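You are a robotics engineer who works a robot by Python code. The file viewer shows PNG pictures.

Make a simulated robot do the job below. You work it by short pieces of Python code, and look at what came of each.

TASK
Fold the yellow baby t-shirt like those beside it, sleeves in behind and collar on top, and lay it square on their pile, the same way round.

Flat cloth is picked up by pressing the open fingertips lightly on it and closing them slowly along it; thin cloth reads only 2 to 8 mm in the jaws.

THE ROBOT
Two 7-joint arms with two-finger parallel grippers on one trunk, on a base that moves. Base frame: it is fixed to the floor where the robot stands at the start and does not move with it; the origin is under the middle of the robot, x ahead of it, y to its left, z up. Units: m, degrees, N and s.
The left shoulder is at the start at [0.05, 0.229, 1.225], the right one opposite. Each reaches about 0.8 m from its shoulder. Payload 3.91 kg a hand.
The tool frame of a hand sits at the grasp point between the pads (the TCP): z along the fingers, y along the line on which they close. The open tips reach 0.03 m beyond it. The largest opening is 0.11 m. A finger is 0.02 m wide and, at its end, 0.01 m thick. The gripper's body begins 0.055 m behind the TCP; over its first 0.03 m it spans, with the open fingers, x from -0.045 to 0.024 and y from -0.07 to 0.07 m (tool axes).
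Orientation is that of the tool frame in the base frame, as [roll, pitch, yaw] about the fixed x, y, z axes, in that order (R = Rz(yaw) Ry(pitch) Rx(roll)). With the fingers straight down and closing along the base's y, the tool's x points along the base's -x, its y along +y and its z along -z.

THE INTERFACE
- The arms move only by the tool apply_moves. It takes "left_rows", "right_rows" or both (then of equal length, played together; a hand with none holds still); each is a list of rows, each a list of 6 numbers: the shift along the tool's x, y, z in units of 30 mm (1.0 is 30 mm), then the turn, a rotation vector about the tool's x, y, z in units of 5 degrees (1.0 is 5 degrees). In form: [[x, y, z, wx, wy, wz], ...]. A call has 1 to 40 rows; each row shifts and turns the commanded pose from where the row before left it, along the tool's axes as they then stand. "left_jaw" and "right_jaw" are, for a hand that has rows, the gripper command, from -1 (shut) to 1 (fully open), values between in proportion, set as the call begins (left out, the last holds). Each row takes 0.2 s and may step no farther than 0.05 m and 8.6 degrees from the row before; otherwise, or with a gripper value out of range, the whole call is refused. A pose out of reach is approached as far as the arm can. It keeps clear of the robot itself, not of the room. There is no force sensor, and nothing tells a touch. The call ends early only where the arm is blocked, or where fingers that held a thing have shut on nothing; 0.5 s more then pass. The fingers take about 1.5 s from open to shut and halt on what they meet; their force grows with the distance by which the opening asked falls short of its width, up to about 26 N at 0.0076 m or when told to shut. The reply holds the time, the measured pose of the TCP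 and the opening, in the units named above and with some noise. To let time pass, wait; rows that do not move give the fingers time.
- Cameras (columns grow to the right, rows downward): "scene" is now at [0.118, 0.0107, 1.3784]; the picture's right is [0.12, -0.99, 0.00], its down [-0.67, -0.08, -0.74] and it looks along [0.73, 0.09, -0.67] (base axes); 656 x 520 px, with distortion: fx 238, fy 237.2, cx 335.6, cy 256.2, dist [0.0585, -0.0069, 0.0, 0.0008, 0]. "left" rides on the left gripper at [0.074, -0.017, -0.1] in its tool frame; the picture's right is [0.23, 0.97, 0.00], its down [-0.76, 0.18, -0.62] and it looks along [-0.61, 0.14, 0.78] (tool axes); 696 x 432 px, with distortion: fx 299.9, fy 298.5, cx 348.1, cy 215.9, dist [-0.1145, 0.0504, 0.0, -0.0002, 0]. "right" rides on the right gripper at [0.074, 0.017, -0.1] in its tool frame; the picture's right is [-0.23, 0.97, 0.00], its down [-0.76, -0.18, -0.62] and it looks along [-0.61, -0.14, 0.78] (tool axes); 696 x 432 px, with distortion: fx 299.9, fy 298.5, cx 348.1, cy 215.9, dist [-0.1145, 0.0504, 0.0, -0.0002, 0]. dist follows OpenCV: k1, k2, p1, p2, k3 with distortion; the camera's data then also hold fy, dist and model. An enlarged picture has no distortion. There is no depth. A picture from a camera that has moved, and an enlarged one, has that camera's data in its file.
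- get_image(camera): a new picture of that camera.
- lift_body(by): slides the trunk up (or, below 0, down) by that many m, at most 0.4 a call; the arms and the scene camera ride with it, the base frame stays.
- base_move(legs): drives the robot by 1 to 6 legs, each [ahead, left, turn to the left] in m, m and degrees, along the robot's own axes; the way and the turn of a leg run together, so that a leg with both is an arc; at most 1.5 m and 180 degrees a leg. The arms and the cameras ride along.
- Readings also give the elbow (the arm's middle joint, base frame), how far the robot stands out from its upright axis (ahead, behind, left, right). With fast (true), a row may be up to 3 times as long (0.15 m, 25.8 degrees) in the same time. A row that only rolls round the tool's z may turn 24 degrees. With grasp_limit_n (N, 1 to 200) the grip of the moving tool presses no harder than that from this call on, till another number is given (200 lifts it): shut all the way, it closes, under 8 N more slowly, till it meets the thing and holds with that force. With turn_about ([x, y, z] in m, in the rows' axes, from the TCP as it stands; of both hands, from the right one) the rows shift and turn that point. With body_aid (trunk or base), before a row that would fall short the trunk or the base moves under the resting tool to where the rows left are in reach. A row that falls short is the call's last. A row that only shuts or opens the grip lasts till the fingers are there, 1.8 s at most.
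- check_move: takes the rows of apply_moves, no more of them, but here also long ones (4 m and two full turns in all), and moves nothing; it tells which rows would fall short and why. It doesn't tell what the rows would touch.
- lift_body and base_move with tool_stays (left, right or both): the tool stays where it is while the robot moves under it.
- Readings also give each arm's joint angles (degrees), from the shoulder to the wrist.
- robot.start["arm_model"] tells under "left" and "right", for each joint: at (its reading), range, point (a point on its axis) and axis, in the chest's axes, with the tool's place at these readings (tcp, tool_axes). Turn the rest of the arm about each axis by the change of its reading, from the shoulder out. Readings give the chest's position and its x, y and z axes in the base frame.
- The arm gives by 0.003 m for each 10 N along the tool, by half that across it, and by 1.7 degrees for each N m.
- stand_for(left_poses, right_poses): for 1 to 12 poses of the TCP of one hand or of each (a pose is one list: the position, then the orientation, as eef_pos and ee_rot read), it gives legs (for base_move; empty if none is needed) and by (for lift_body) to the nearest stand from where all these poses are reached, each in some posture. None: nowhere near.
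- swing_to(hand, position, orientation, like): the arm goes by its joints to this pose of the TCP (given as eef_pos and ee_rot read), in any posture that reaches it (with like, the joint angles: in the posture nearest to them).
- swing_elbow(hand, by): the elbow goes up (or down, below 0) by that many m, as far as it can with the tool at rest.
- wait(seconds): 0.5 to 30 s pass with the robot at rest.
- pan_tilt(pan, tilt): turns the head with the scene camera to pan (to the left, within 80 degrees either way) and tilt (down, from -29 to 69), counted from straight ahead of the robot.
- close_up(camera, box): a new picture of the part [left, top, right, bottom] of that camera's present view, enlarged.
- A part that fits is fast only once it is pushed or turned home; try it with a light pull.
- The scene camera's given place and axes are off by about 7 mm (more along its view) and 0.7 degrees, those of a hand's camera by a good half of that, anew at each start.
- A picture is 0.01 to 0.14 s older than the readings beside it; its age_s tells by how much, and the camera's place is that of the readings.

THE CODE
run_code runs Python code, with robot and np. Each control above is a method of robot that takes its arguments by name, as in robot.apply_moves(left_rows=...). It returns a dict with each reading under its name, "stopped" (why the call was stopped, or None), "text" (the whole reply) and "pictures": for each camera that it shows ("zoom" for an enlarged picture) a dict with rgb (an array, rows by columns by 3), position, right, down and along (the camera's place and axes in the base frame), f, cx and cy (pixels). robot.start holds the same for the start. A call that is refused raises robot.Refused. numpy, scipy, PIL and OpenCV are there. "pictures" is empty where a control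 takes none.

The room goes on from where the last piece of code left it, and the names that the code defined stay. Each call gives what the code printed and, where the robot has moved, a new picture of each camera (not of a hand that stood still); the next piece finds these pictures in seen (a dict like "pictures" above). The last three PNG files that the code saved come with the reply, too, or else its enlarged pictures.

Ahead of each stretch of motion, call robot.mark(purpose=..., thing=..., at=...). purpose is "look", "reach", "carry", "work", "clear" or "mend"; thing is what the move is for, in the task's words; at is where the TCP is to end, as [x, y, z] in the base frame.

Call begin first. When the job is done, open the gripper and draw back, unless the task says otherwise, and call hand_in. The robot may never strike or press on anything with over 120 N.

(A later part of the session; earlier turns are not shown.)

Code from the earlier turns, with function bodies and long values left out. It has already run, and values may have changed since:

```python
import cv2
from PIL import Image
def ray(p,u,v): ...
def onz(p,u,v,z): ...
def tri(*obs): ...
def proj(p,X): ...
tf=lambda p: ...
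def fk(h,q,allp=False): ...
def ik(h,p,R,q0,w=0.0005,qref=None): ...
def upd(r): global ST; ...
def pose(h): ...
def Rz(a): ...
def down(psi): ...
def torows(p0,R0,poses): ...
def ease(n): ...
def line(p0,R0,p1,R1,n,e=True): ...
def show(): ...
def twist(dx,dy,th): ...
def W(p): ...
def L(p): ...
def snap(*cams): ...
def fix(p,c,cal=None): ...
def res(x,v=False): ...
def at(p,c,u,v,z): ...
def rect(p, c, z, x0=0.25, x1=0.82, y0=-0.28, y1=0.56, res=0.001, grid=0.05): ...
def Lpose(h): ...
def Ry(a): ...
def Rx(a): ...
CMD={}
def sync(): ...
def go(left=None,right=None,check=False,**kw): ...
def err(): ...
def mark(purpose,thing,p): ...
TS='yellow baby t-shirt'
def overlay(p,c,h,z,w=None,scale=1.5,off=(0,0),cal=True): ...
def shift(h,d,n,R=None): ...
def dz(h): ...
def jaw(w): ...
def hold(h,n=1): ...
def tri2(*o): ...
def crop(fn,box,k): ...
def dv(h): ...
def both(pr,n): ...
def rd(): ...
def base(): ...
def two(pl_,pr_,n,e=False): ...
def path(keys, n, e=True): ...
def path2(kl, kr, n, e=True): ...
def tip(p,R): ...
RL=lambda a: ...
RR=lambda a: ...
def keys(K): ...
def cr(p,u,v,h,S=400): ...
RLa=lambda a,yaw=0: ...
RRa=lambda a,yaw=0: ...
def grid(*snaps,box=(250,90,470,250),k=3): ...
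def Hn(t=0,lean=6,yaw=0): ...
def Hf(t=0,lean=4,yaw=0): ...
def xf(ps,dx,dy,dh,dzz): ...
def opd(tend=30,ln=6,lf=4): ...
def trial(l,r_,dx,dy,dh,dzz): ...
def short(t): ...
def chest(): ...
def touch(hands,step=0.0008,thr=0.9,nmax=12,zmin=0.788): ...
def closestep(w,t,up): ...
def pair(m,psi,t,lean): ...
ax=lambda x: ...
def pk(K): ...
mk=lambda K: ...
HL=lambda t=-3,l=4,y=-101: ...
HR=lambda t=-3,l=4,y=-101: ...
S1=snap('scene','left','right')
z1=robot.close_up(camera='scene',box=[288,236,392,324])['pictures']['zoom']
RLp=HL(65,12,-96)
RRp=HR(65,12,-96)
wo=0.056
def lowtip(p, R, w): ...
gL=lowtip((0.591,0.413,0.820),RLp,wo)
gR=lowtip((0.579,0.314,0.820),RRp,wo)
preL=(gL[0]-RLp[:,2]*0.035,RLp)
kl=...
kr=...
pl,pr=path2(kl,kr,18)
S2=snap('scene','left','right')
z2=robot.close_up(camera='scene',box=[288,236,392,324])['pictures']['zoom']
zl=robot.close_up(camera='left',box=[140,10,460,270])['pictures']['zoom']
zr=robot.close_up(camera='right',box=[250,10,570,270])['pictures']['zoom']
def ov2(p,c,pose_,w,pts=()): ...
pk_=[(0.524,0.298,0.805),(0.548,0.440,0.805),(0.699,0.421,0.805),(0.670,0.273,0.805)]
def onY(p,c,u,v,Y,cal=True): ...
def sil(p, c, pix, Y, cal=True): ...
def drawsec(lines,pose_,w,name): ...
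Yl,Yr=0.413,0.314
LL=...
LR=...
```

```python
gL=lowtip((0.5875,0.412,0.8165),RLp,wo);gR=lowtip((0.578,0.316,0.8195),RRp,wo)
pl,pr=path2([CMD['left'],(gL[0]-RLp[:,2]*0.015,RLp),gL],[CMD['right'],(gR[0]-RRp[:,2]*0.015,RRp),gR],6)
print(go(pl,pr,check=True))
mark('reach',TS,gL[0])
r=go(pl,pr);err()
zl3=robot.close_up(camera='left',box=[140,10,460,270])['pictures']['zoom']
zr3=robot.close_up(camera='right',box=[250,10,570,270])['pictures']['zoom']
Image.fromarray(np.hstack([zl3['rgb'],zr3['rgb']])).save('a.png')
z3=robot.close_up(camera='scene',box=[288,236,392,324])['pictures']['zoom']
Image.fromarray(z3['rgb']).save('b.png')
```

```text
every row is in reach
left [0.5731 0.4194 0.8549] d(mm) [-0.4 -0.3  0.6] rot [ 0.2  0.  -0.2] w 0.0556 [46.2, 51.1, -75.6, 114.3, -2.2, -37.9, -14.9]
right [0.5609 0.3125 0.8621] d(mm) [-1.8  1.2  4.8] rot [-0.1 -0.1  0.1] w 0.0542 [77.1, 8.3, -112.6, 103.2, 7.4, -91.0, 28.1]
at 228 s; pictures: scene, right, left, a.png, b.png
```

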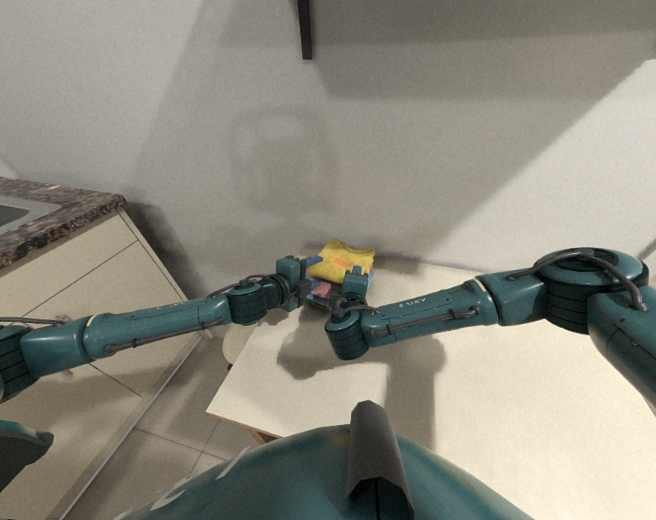

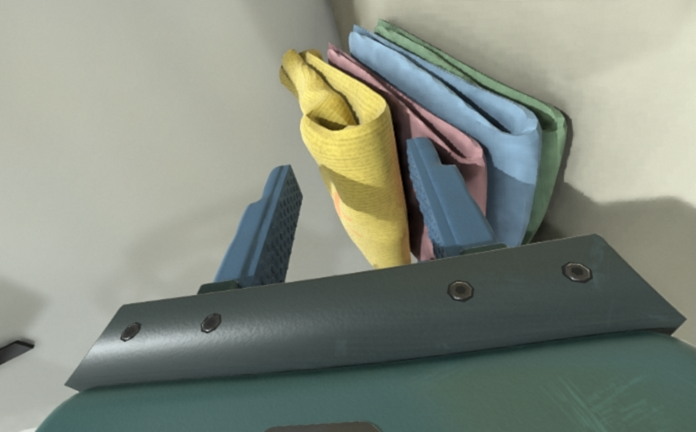

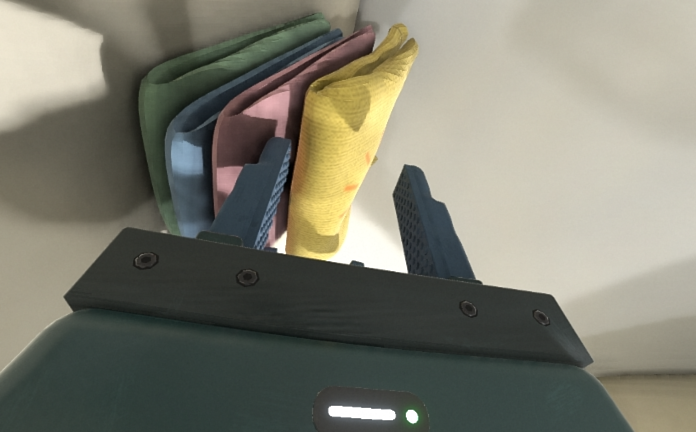

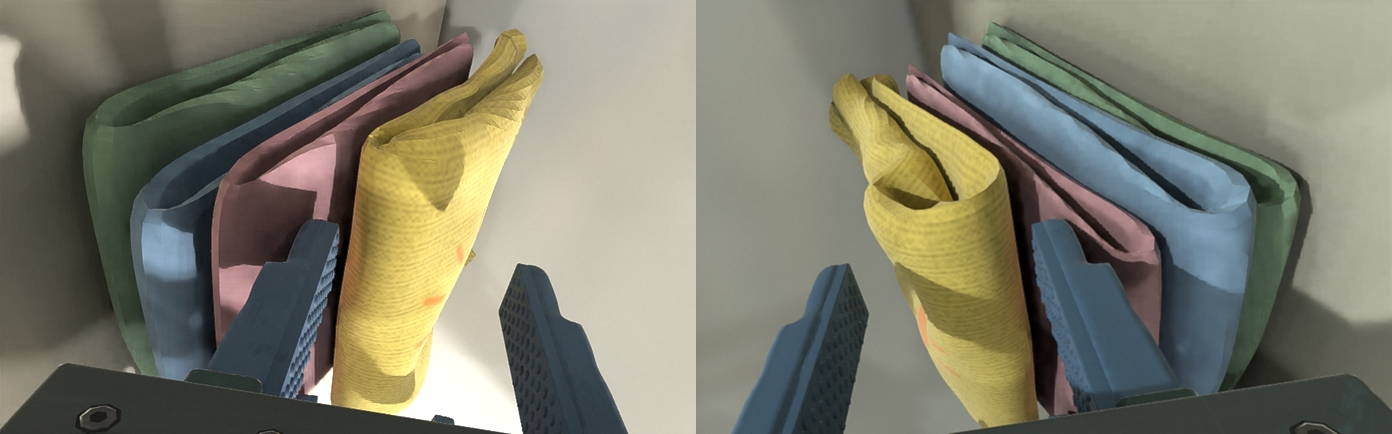

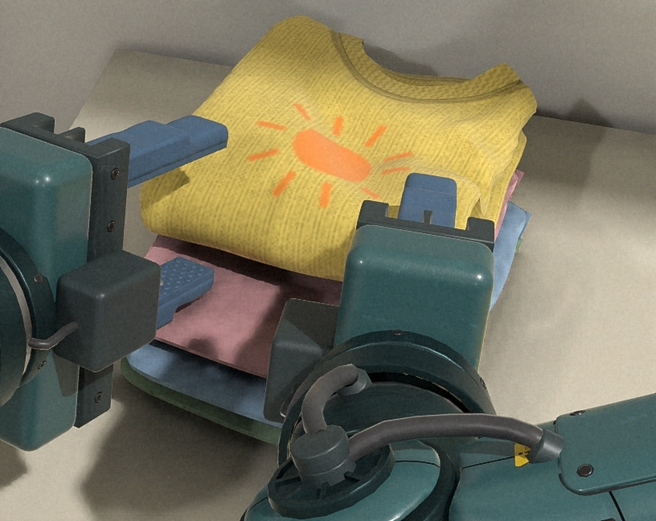

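```python
print(z1['position'],z2['position'],z3['position'])
def up(p,box,k=3): return cv2.resize(np.ascontiguousarray(p['rgb'][box[1]:box[3],box[0]:box[2]]),None,fx=k,fy=k,interpolation=cv2.INTER_CUBIC)
bl=(80,220,300,460);br=(440,130,600,370)
A=np.vstack([np.hstack([up(z1,bl,2),up(z1,br,2)]),np.hstack([up(z3,bl,2),up(z3,br,2)])])
Image.fromarray(A).save('a.png')
# hand views: same corners before and after, on their own height
for nm,c,p0,u0,p1,u1,zz in (('green NL','l',zl,(108,118),zl3,(88,120),0.765),('blue NL','l',zl,(145,190),zl3,(135,200),0.783),('pink NL','l',zl,(205,190),zl3,(222,180),0.803),
   ('green FL','l',zl,(365,30),zl3,(385,12),0.76),('blue FL','l',zl,(390,56),zl3,(415,40),0.785),('pink FL','l',zl,(432,62),zl3,(466,33),0.80),
   ('green NR','r',zr,(1270-696,160),zr3,(1297-696,178),0.765),('blue NR','r',zr,(1230-696,175),zr3,(1250-696,190),0.788),('pink NR','r',zr,(1165-696,225),zr3,(1156-696,235),0.81),
   ('green FR','r',zr,(995-696,12),zr3,(991-696,22),0.76),('blue FR','r',zr,(956-696,22),zr3,(948-696,33),0.78),('pink FR','r',zr,(912-696,65),zr3,(910-696,66),0.805)):
    a=at(p0,c,*u0,zz);b=at(p1,c,*u1,zz);print(nm,a,b,np.round((b-a)*1000))
for nm,u0,u1,zz in(('pink FR',(531,205),(520,170),0.80),('blue FR',(539,239),(529,209),0.78),('collar R',(516,92),(505,65),0.837),('collar L',(371,63),(361,37),0.833),('sun',(335,187),(331,157),0.848)):
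    a=at(z2,'s',*u0,zz);b=at(z3,'s',*u1,zz);print(nm,a,b,np.round((b-a)*1000))
```

```text
[1.0778 0.3207 1.2798] [1.0778 0.3207 1.2791] [1.0773 0.322  1.2793]
green NL [0.544  0.4424 0.765 ] [0.5547 0.4452 0.765 ] [11.  3.  0.]
blue NL [0.5356 0.4309 0.783 ] [0.5475 0.4345 0.783 ] [12.  4.  0.]
pink NL [0.541  0.4384 0.803 ] [0.5589 0.4444 0.803 ] [18.  6.  0.]
green FL [0.6941 0.4209 0.76  ] [0.7087 0.4267 0.76  ] [15.  6.  0.]
blue FL [0.6774 0.4233 0.785 ] [0.6928 0.4286 0.785 ] [15.  5.  0.]
pink FL [0.694  0.4206 0.8   ] [0.7129 0.4308 0.8   ] [19. 10.  0.]
green NR [0.5322 0.304  0.765 ] [0.5463 0.3063 0.765 ] [14.  2.  0.]
blue NR [0.5261 0.2958 0.788 ] [0.5415 0.2968 0.788 ] [15.  1.  0.]
pink NR [0.5246 0.2984 0.81  ] [0.5457 0.2987 0.81  ] [21.  0.  0.]
green FR [0.6809 0.2739 0.76  ] [0.6963 0.2805 0.76  ] [15.  7.  0.]
blue FR [0.682  0.2712 0.78  ] [0.6993 0.2781 0.78  ] [17.  7.  0.]
pink FR [0.686  0.2805 0.805 ] [0.6884 0.281  0.805 ] [2. 0. 0.]
pink FR [0.6787 0.2725 0.8   ] [0.7016 0.2808 0.8   ] [23.  8.  0.]
blue FR [0.6766 0.2665 0.78  ] [0.6959 0.2738 0.78  ] [19.  7.  0.]
collar R [0.7158 0.288  0.837 ] [0.7351 0.296  0.837 ] [19.  8.  0.]
collar L [0.7259 0.3614 0.833 ] [0.7454 0.3708 0.833 ] [20.  9.  0.]
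sun [0.6217 0.3553 0.848 ] [0.6399 0.3615 0.848 ] [18.  6.  0.]
at 228 s; pictures: a.png
```

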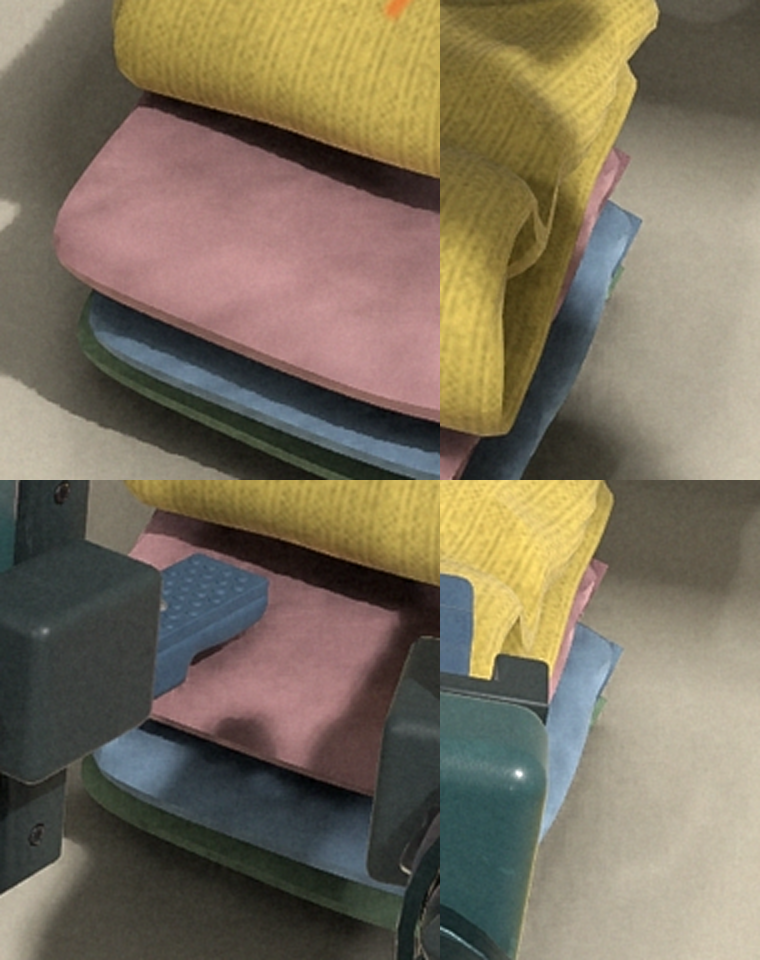

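```python
pl=shift('left',[-0.016,-0.004,0.003],6);pr=shift('right',[-0.017,-0.004,0.0015],6)
print(go(pl,pr,check=True))
mark('mend','pile',pr[-1][0])
r=go(pl,pr);err()
zl4=robot.close_up(camera='left',box=[140,10,460,270])['pictures']['zoom']
zr4=robot.close_up(camera='right',box=[250,10,570,270])['pictures']['zoom']
Image.fromarray(np.hstack([zl4['rgb'],zr4['rgb']])).save('a.png')
z4=robot.close_up(camera='scene',box=[288,236,392,324])['pictures']['zoom']
Image.fromarray(np.hstack([z2['rgb'],z4['rgb']])).save('b.png')
```

```text
every row is in reach
left [0.5583 0.4158 0.8561] d(mm) [ 0.8  0.1 -1.2] rot [ 0.1  0.1 -0.2] w 0.0556 [44.4, 52.0, -75.3, 117.4, -3.9, -39.9, -14.1]
right [0.5488 0.3086 0.8624] d(mm) [3.2 1.3 3.6] rot [ 0.2 -1.  -0.1] w 0.0538 [77.0, 8.1, -114.0, 105.5, 6.3, -93.8, 29.9]
at 230 s; pictures: scene, right, left, a.png, b.png
```

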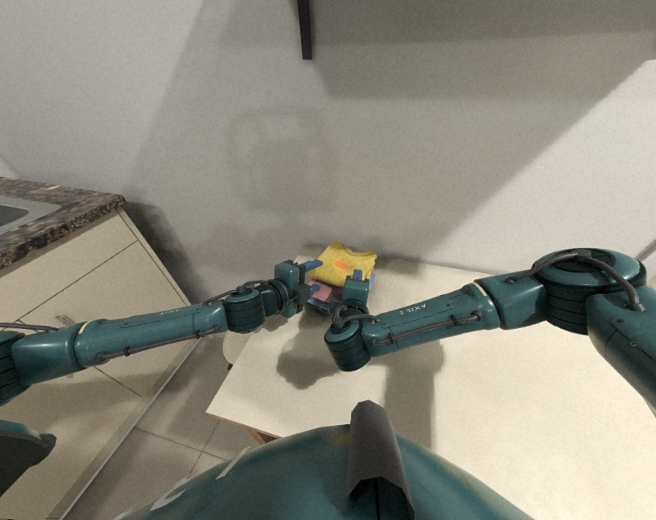

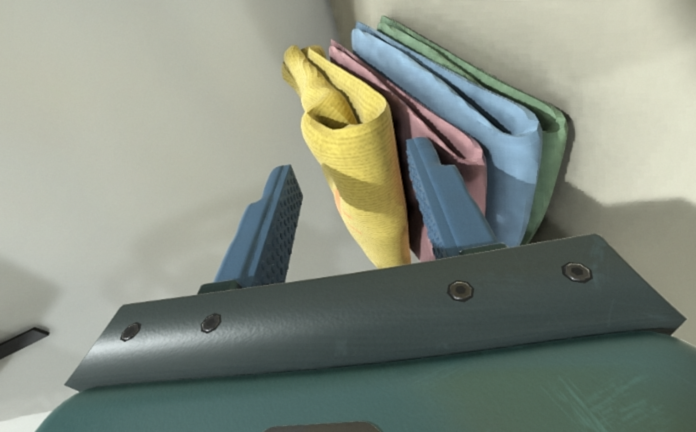

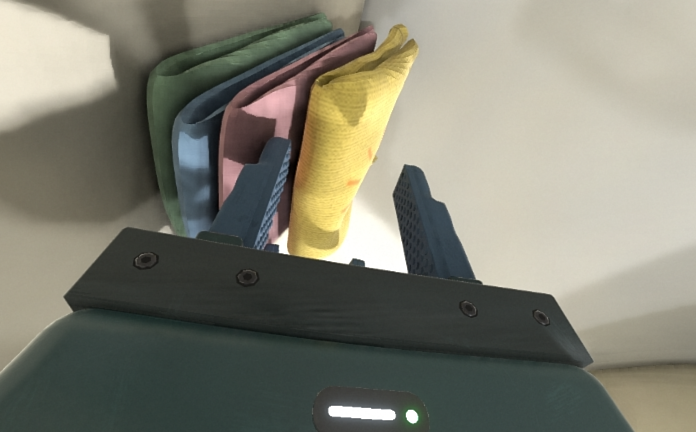

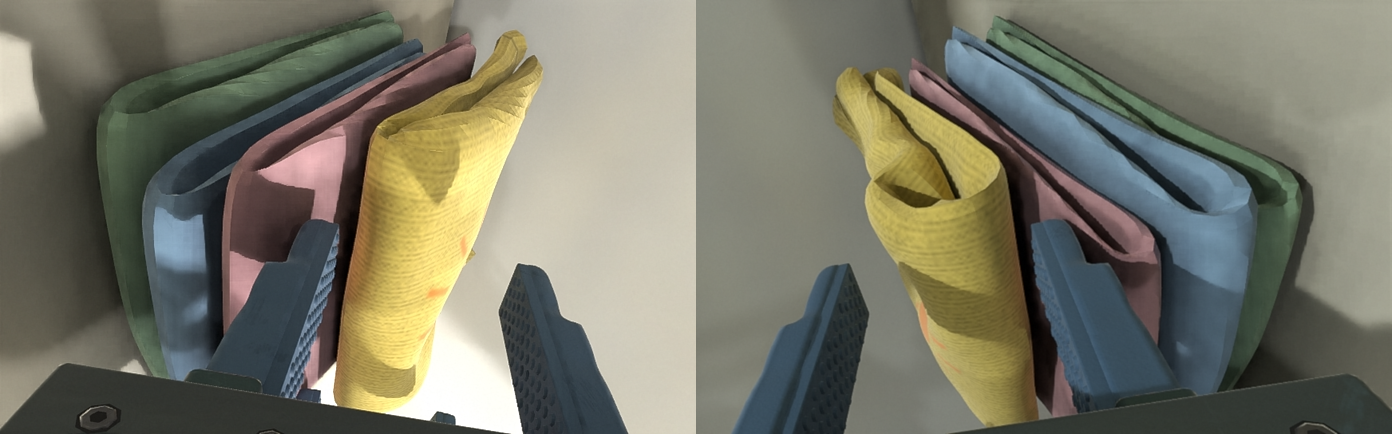

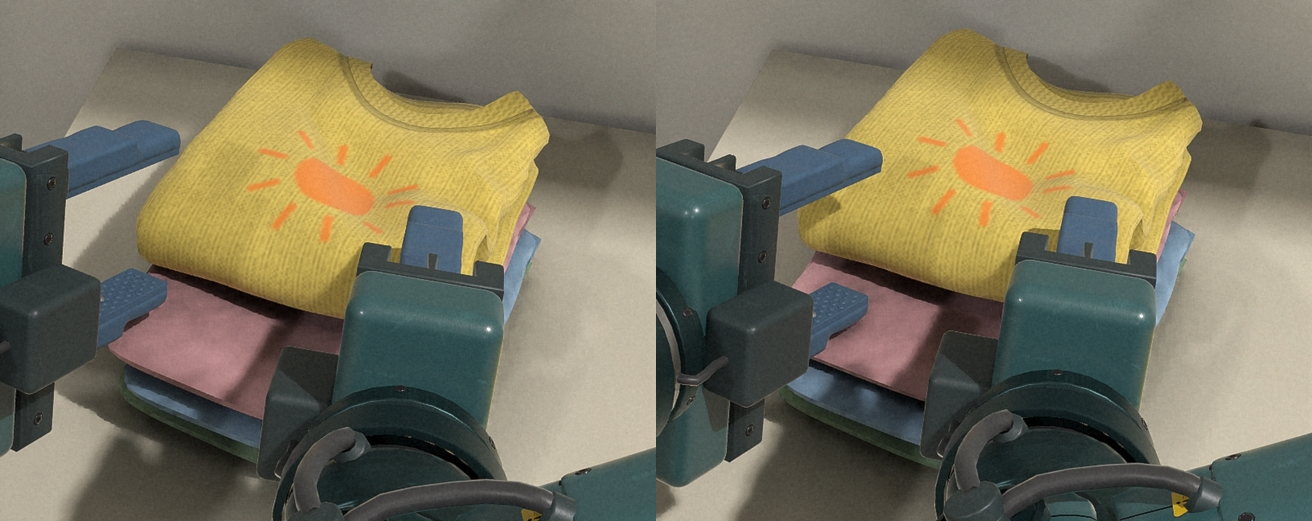

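```python
def lowin(pose_,w=wo):
    P0,R=pose_;y=R[:,1]*np.sign(R[2,1]);a=P0+R[:,2]*0.03-y*w/2
    return a,a-y*0.01,a-y*0.017-R[:,2]*0.018
print(lowin(Lpose('left')),lowin(Lpose('right')))
RL2=HL(60,12,-96);RR2=HR(53,12,-96)
gL=lowtip((0.595,0.412,0.8215),RL2,wo);gR=lowtip((0.580,0.317,0.8275),RR2,wo)
mL=lowtip((0.577,0.413,0.8235),HL(63,12,-96),wo);mR=lowtip((0.565,0.315,0.830),HR(62,12,-96),wo)
pl,pr=path2([CMD['left'],mL,gL],[CMD['right'],mR,gR],8)
for a,b in zip(pl,pr):print(np.round(lowin(a)[0],4),np.round([lowin(a)[1][2],lowin(a)[2][2]],4),np.round(lowin(b)[0],4),np.round([lowin(b)[1][2],lowin(b)[2][2]],4))
print(go(pl,pr,check=True))
```

```text
(array([0.5722, 0.4081, 0.8183]), array([0.568 , 0.4085, 0.8092]), array([0.5496, 0.4143, 0.8104])) (array([0.5648, 0.3134, 0.8249]), array([0.5608, 0.3139, 0.8158]), array([0.5416, 0.3122, 0.8165]))
[0.5723 0.4095 0.8208] [0.8117 0.813 ] [0.5614 0.3128 0.8238] [0.8148 0.8161]
[0.5738 0.4115 0.8224] [0.8134 0.8148] [0.5625 0.3138 0.8274] [0.8184 0.82  ]
[0.5762 0.4129 0.8235] [0.8145 0.8162] [0.5643 0.3148 0.8299] [0.821 0.823]
[0.5795 0.413  0.8234] [0.8145 0.8164] [0.5666 0.3155 0.8296] [0.8209 0.8236]
[0.5835 0.413  0.8231] [0.8143 0.8165] [0.5698 0.3161 0.8291] [0.8206 0.824 ]
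[0.5879 0.4128 0.8226] [0.8139 0.8163] [0.5736 0.3166 0.8286] [0.8203 0.8244]
[0.592  0.4124 0.822 ] [0.8134 0.816 ] [0.5772 0.3169 0.828 ] [0.8199 0.8245]
[0.595  0.412  0.8215] [0.8128 0.8156] [0.58   0.317  0.8275] [0.8195 0.8245]
every row is in reach
at 230 s; pictures: scene
```

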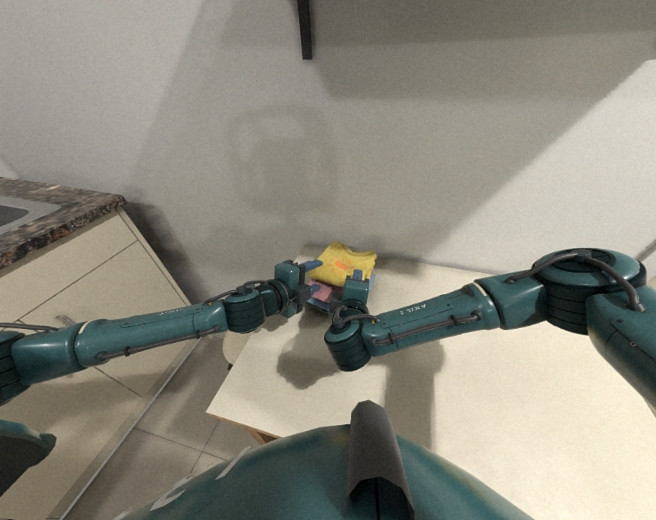

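```python
gR=lowtip((0.580,0.317,0.829),RR2,wo);mR=lowtip((0.565,0.315,0.8315),HR(62,12,-96),wo)
pl,pr=path2([CMD['left'],mL,gL],[CMD['right'],mR,gR],8)
mark('reach',TS,gL[0])
r=go(pl,pr);err()
def views(tag=''):
    zl_=robot.close_up(camera='left',box=[140,10,460,270])['pictures']['zoom']
    zr_=robot.close_up(camera='right',box=[250,10,570,270])['pictures']['zoom']
    z_=robot.close_up(camera='scene',box=[288,236,392,324])['pictures']['zoom']
    Image.fromarray(np.hstack([zl_['rgb'],zr_['rgb']])).save('a.png');Image.fromarray(z_['rgb']).save('b.png')
    return zl_,zr_,z_
zl5,zr5,z5=views()
```

```text
left [0.5855 0.4189 0.8599] d(mm) [ 1.2 -0.5 -0.5] rot [-0.3  0.  -0.2] w 0.0556 [52.3, 50.1, -78.2, 112.6, 9.9, -39.4, -20.0]
right [0.5737 0.3117 0.8694] d(mm) [0.9 0.2 0.4] rot [-0.1  0.1 -0. ] w 0.0556 [79.0, 11.8, -105.7, 102.9, 20.8, -83.6, 22.3]
at 232 s; pictures: scene, right, left, a.png, b.png
```

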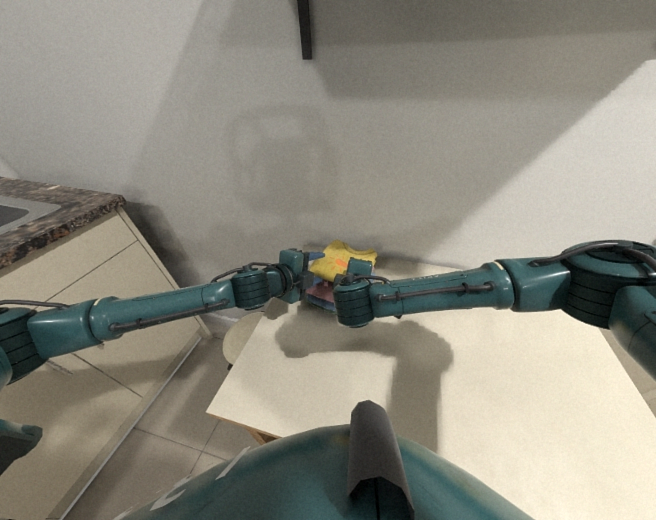

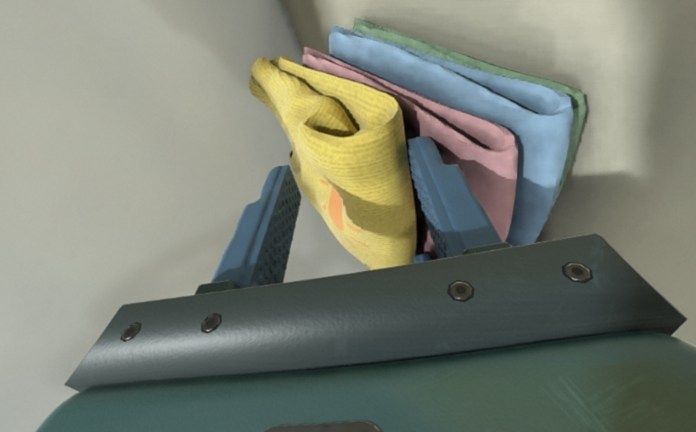

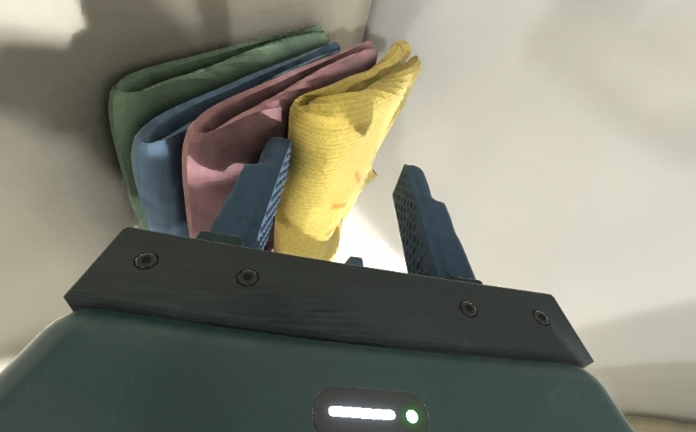

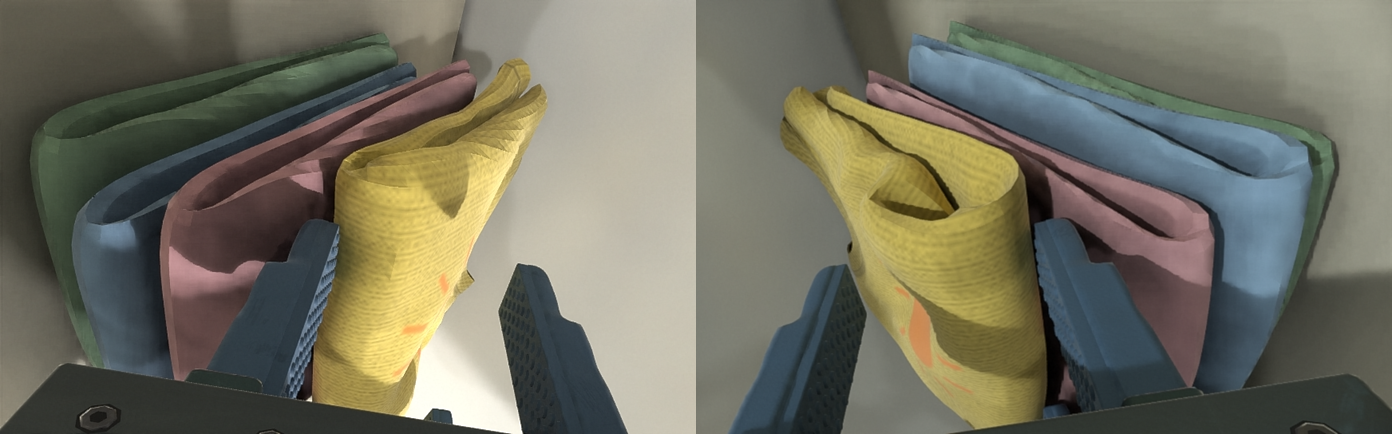

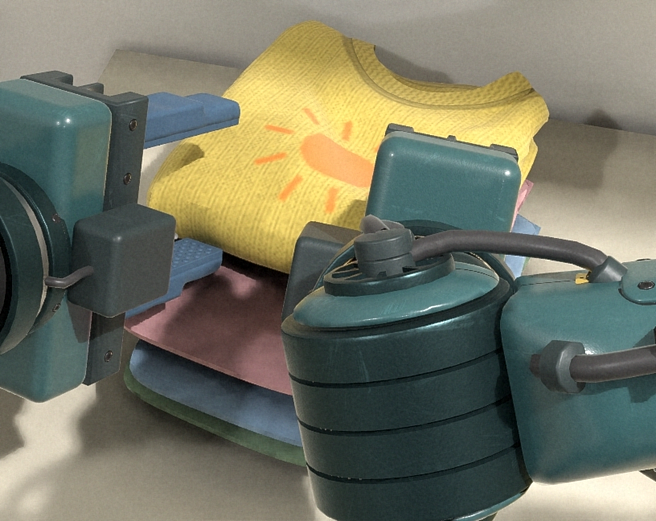

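```python
def up_(R): return R[:,1]*np.sign(R[2,1])
dl=-up_(RL2)*0.009+RL2[:,2]*0.005;dr=-up_(RR2)*0.009+RR2[:,2]*0.004
pl=hold('left',1)+shift('left',dl,4);pr=hold('right',1)+shift('right',dr,4)
pl+= [pl[-1]]*2;pr+=[pr[-1]]*2
mark('reach',TS,pl[-1][0])
r=go(pl,pr,left_jaw=-1,right_jaw=-1,grasp_limit_n=12);err()
zl6,zr6,z6=views()
```

```text
left [0.5841 0.418  0.8496] d(mm) [ 0.2 -0.3 -0.6] rot [-0.3  0.  -0.2] w 0.0063 [50.8, 49.6, -78.0, 111.7, 8.0, -38.7, -19.4]
right [0.5706 0.3129 0.8597] d(mm) [-0.   0.4  0.2] rot [-0.1  0.1 -0. ] w 0.0073 [78.6, 11.1, -107.1, 102.3, 20.1, -83.2, 23.7]
at 237 s; pictures: scene, right, left, a.png, b.png
```

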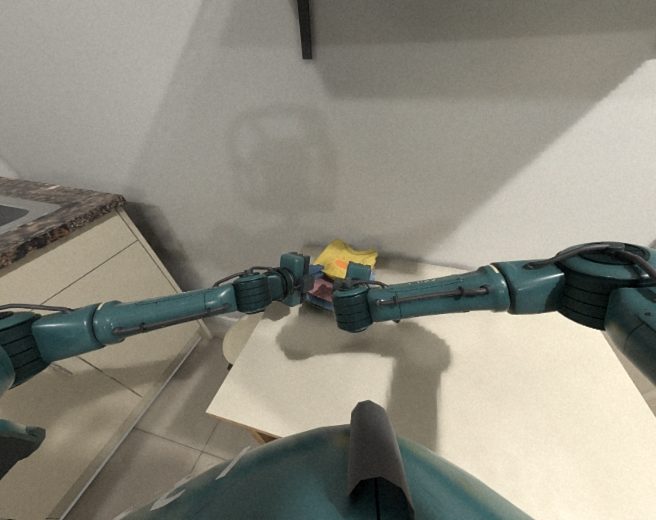

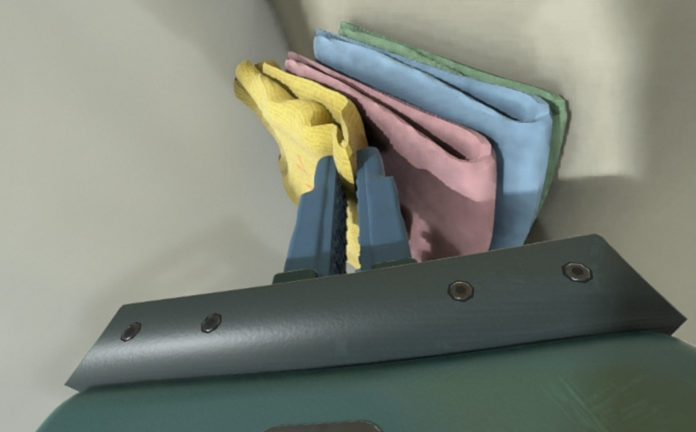

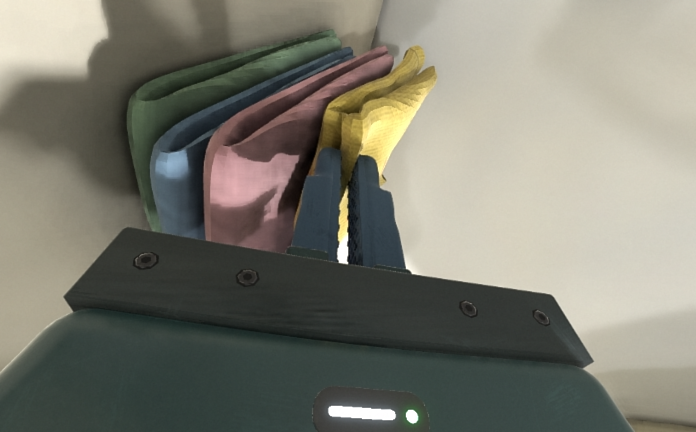

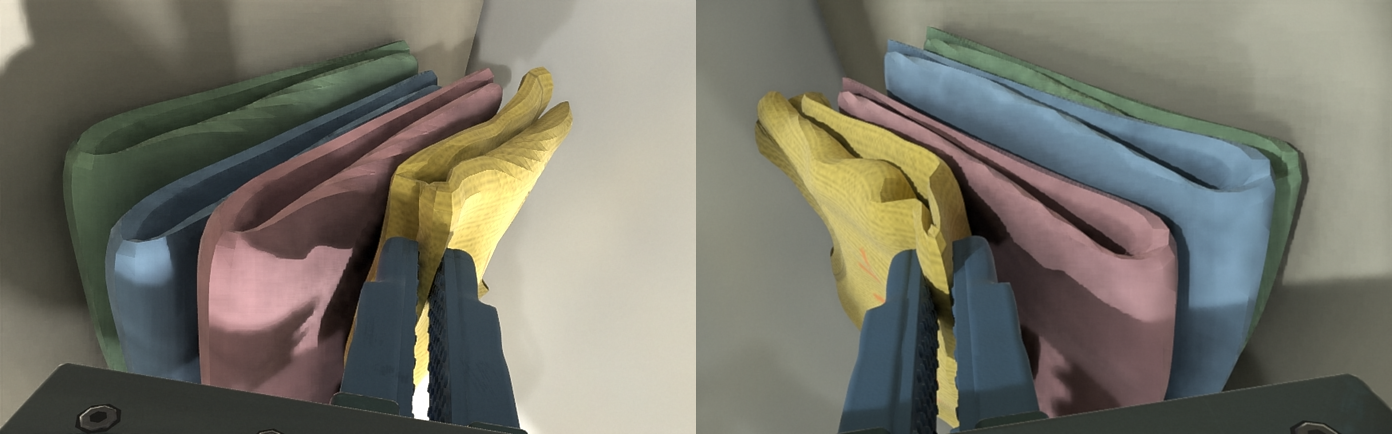

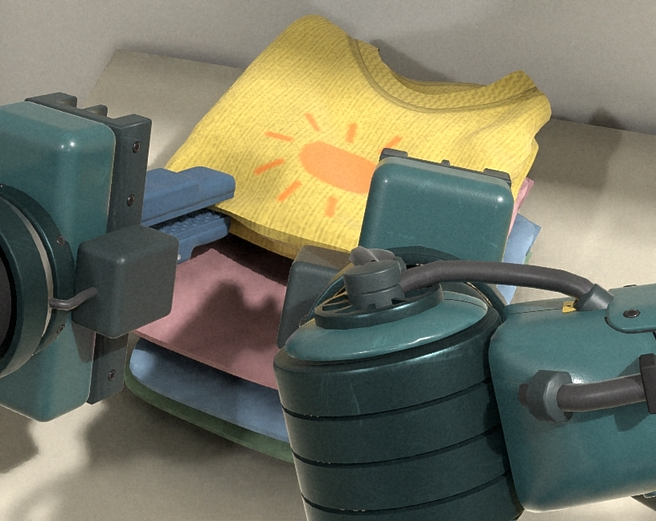

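```python
print('pink FR',at(z6,'s',533,181,0.80),'orig',at(z2,'s',531,205,0.80))
print('blue FR',at(z6,'s',541,227,0.78),'orig',at(z2,'s',539,239,0.78))
print('green NL',at(z6,'s',122,378,0.765),'orig',at(z2,'s',119,383,0.765))
print('pink NL',at(zl6,'l',207,222,0.803),at(zl5,'l',172,200,0.803),'FL',at(zl6,'l',490,68,0.80))
print('pink NR',at(zr6,'r',1172-696,225,0.81),at(zr5,'r',1210-696,215,0.81),'FR',at(zr6,'r',843-696,78,0.80))
print('y collar R',at(z6,'s',524,70,0.837),'collar L',at(z6,'s',378,47,0.833),'sh L',at(z6,'s',310,14,0.83),'sh R',at(z6,'s',551,108,0.836))
print('y sh L',tri2(('s',z6,305,15),('l',zl6,568,103)),'y sh R',tri2(('s',z6,551,108),('r',zr6,770-696,92)),'y hem R',tri2(('s',z6,540,150),('r',zr6,815-696,93)))
print('hem L',onY(zl6,'l',540,68,0.42)[0])
for h in('left','right'):p,R=Lpose(h);print(h,p+R[:,2]*.03)
```

```text
pink FR [0.696  0.2737 0.8   ] orig [0.6787 0.2725 0.8   ]
blue FR [0.6856 0.2666 0.78  ] orig [0.6766 0.2665 0.78  ]
green NL [0.5607 0.4409 0.765 ] orig [0.5572 0.441  0.765 ]
pink NL [0.5561 0.4378 0.803 ] [0.5565 0.4399 0.803 ] FL [0.7154 0.4222 0.8   ]
pink NR [0.5422 0.2979 0.81  ] [0.5426 0.2994 0.81  ] FR [0.6987 0.2783 0.8   ]
y collar R [0.734  0.2865 0.837 ] collar L [0.74   0.3608 0.833 ] sh L [0.7623 0.4018 0.83  ] sh R [0.7101 0.2704 0.836 ]
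y sh L (array([0.7592, 0.4034, 0.8307]), [0.0006, 0.0006]) y sh R (array([0.7213, 0.2725, 0.8253]), [0.002, 0.002]) y hem R (array([0.7004, 0.2754, 0.8151]), [0.0032, 0.0032])
hem L [0.7413 0.42   0.8146]
left [0.6087 0.409  0.835 ]
right [0.5945 0.3166 0.842 ]
at 237 s; pictures: none, as the robot has not moved
```

```python
pl=shift('left',[-0.043,0.005,0.001],9);pr=shift('right',[-0.041,0.004,0.0],9)
print(go(pl,pr,check=True))
mark('carry',TS,pl[-1][0])
r=go(pl,pr);err()
zl7,zr7,z7=views()
```

```text
every row is in reach
left [0.5412 0.4235 0.8511] d(mm) [ 0.3  0.1 -0.1] rot [-0.4  0.1 -0.2] w 0.0063 [45.9, 55.0, -76.7, 120.4, 3.3, -41.3, -16.5]
right [0.5297 0.3167 0.8592] d(mm) [ 0.1  0.1 -0.3] rot [-0.   0.2 -0. ] w 0.0073 [76.8, 9.3, -107.3, 107.7, 18.8, -90.3, 26.4]
at 239 s; pictures: scene, right, left, a.png, b.png
```

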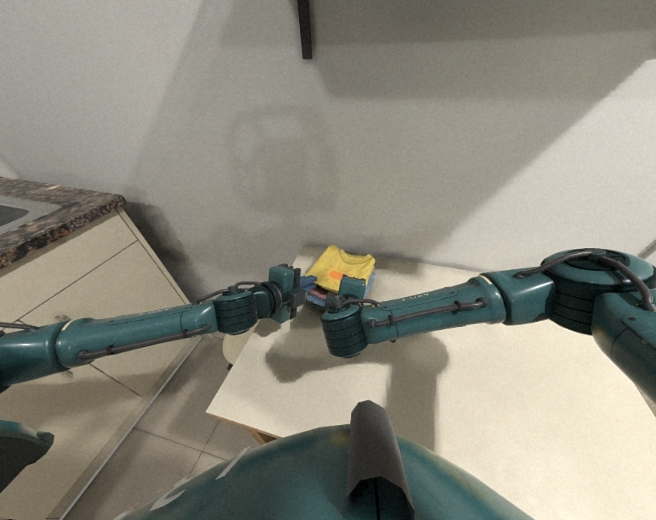

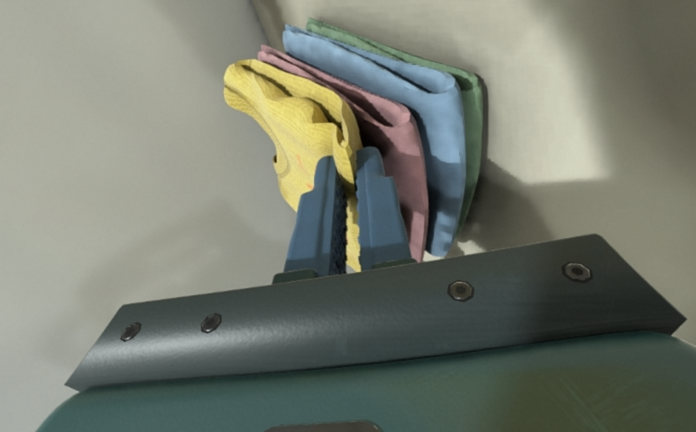

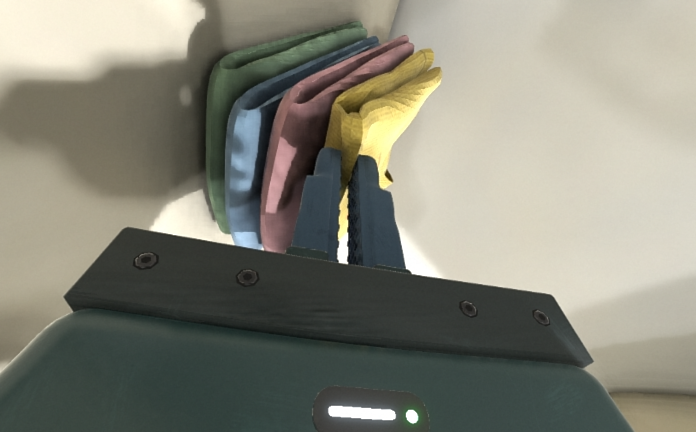

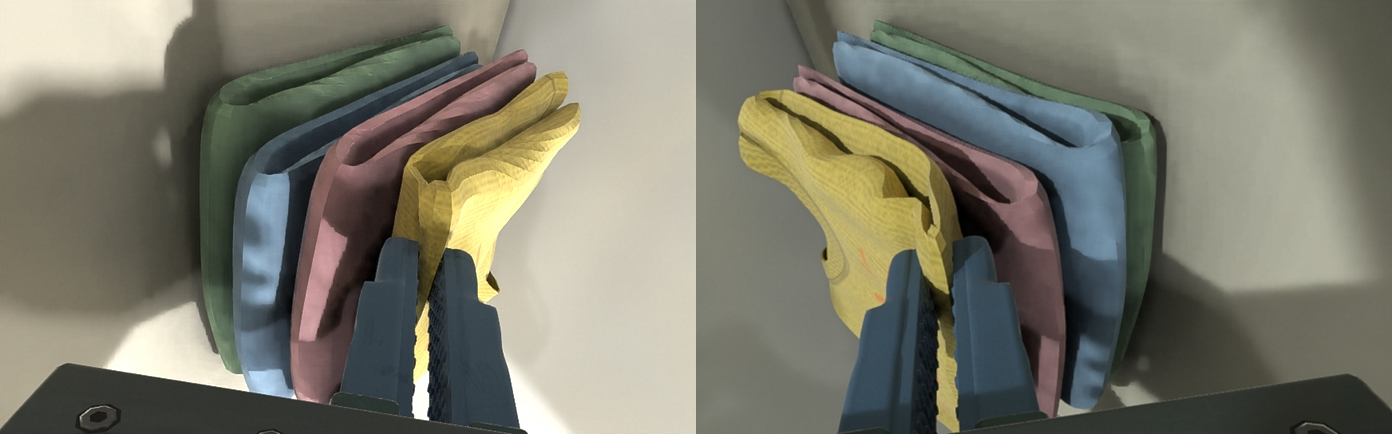

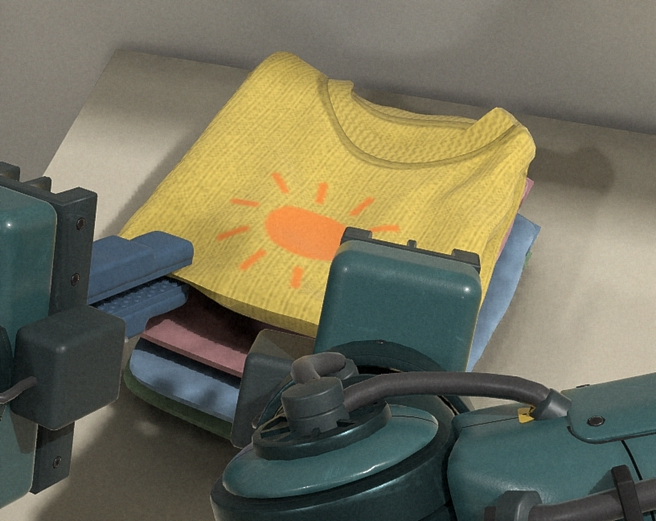

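```python
print('pink FR',at(z7,'s',533,181,0.80))
print('pink NL',tri2(('l',zl7,330,150),('l',zl5,172,200)),at(zl7,'l',330,150,0.803),'FL',at(zl7,'l',525,50,0.80))
print('pink NR',at(zr7,'r',1036-696,178,0.81),'FR',at(zr7,'r',799-696,66,0.80))
print('y sh L',tri2(('s',z7,275,53),('l',zl7,578,104)),'y sh R',tri2(('s',z7,535,145),('r',zr7,752-696,97)))
print('collar L',tri2(('s',z7,352,84),('l',zl7,498,290)),tri2(('s',z7,352,84),('r',zr7,824-696,250)))
print('collar R',tri2(('s',z7,499,108),('r',zr7,740-696,135)))
print('hem L',onY(zl7,'l',560,72,0.425)[0],'hem R',onY(zr7,'r',775-696,91,0.279)[0])
print('fold L',tri2(('s',z7,118,238),('l',zl7,425,182)),'fold R',onY(zr7,'r',932-696,172,0.29)[0])
print('sun',at(z7,'s',310,232,0.835))
Image.fromarray(rect(z7,'s',0.83,0.49,0.78,0.24,0.48,0.0005,0.02)).save('a.png')
```

```text
pink FR [0.6959 0.2738 0.8   ]
pink NL (array([0.5529, 0.4463, 0.8095]), [0.0002, 0.0002]) [0.5605 0.4395 0.803 ] FL [0.716  0.4219 0.8   ]
pink NR [0.5407 0.2984 0.81  ] FR [0.6997 0.2781 0.8   ]
y sh L (array([0.719 , 0.4089, 0.8364]), [0.0002, 0.0002]) y sh R (array([0.6869, 0.2763, 0.8312]), [0.0016, 0.0016])
collar L (array([0.6477, 0.3495, 0.866 ]), [0.0168, 0.0168]) (array([0.7093, 0.368 , 0.8321]), [0.0006, 0.0006])
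collar R (array([0.699 , 0.2927, 0.8413]), [0.0015, 0.0015])
hem L [0.7045 0.425  0.8245] hem R [0.6818 0.279  0.8217]
fold L (array([0.5754, 0.4396, 0.835 ]), [0.0057, 0.0057]) fold R [0.5599 0.29   0.829 ]
sun [0.6055 0.3628 0.835 ]
at 239 s; pictures: a.png
```

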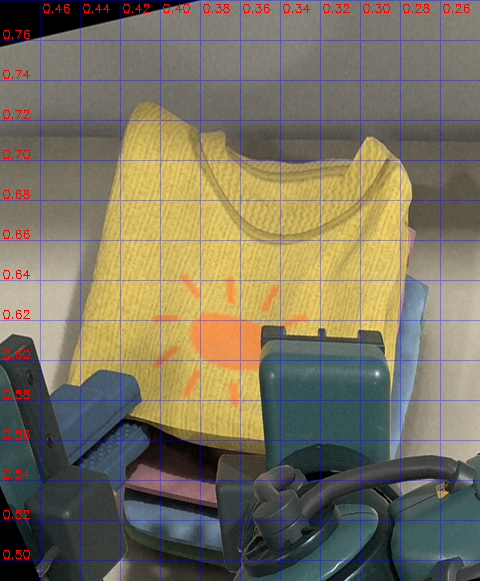

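```python
pl=shift('left',[-0.008,0.001,0.001],3);pr=shift('right',[-0.007,0.001,0.001],3)
mark('carry',TS,pl[-1][0])
go(pl,pr)
dl=-RL2[:,2]*0.045+np.array([0,0.004,0.004]);dr=-RR2[:,2]*0.045+np.array([0,-0.004,0.002])
pl=hold('left',2)+shift('left',dl,6);pr=hold('right',2)+shift('right',dr,6)
print(go(pl,pr,check=True))
mark('clear',TS,pl[-1][0])
r=go(pl,pr,left_jaw=jaw(0.04),right_jaw=jaw(0.04));err()
zl8,zr8,z8=views()
```

```text
every row is in reach
left [0.4967 0.4411 0.8785] d(mm) [ 0.7 -0.5  0.3] rot [-0.3  0.2  0. ] w 0.0403 [46.0, 64.2, -77.2, 131.4, 3.0, -43.5, -14.1]
right [0.4872 0.3084 0.8891] d(mm) [0.6 0.4 0.1] rot [-0.   0.2 -0.1] w 0.0403 [78.7, 8.8, -105.9, 117.3, 21.4, -99.6, 29.1]
at 243 s; pictures: scene, right, left, a.png, b.png
```

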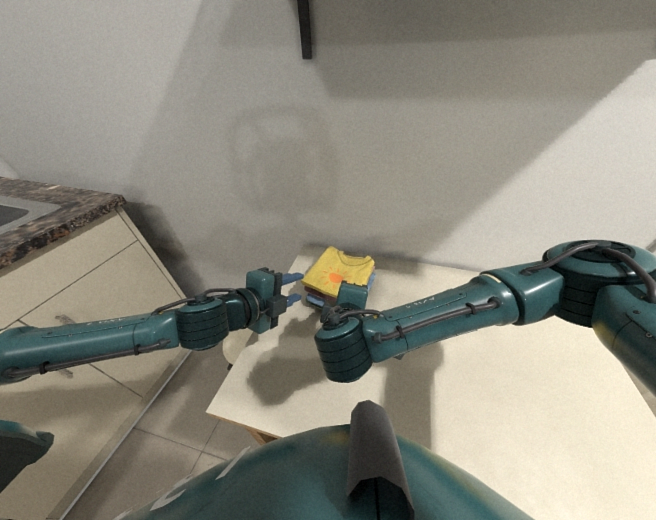

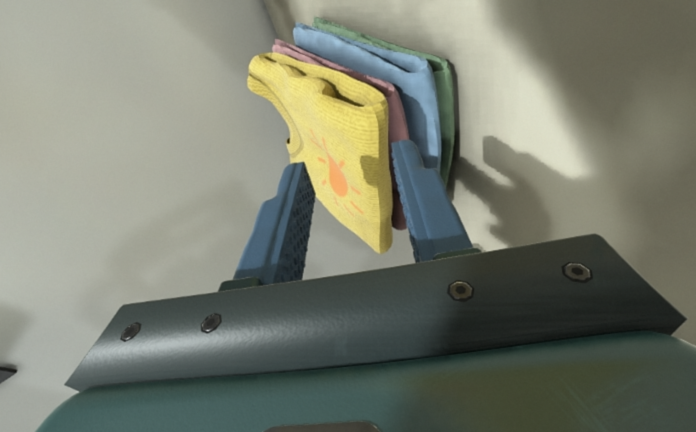

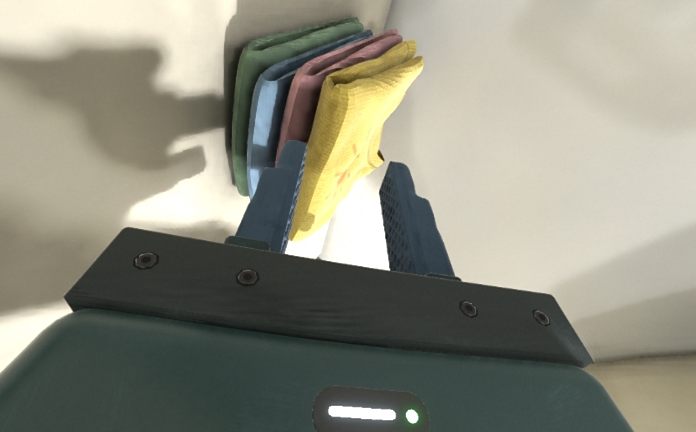

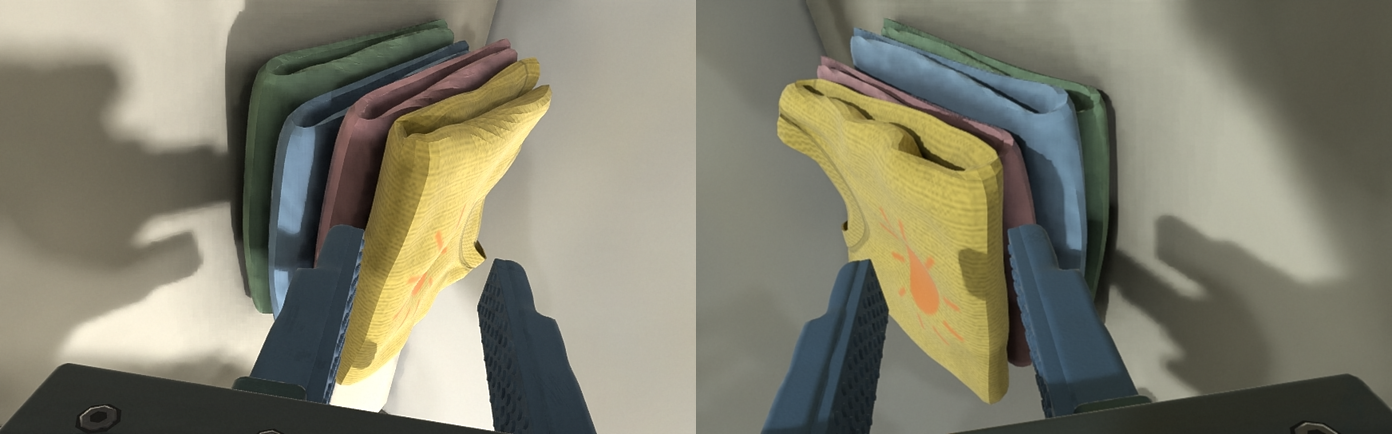

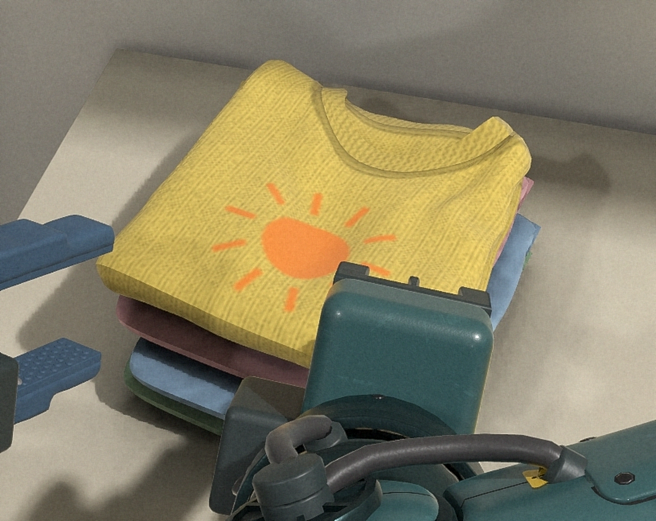

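```python
eL=tip((0.52,0.50,0.965),HL(38,14,-98));eR=tip((0.50,0.19,0.965),HR(35,14,-96))
pl,pr=path2([CMD['left'],tip((0.512,0.455,0.912),HL(51,13,-97)),eL],[CMD['right'],tip((0.50,0.272,0.915),HR(46,13,-96)),eR],11)
t=go(pl,pr,check=True);print(t)
if 'every row' in t:
    mark('clear',TS,eL[0])
    r=go(pl,pr,left_jaw=1,right_jaw=1);err()
    z9=robot.close_up(camera='scene',box=[288,236,392,324])['pictures']['zoom']
    Image.fromarray(z9['rgb']).save('b.png')
    Image.fromarray(rect(z9,'s',0.83,0.49,0.78,0.24,0.48,0.0005,0.02)).save('a.png')
```

```text
every row is in reach
left [0.504  0.5087 0.9875] d(mm) [ 0.7 -1.  -0.4] rot [-0.1  0.1 -0.1] w 0.1094 [75.4, 73.2, -73.1, 125.3, 77.4, -56.1, -55.6]
right [0.483  0.185  0.9891] d(mm) [0.4 0.5 0.3] rot [ 0.1 -0.2  0. ] w 0.11 [86.9, 40.3, -84.5, 137.7, 53.5, -91.3, 14.0]
at 245 s; pictures: scene, right, left, b.png, a.png
```

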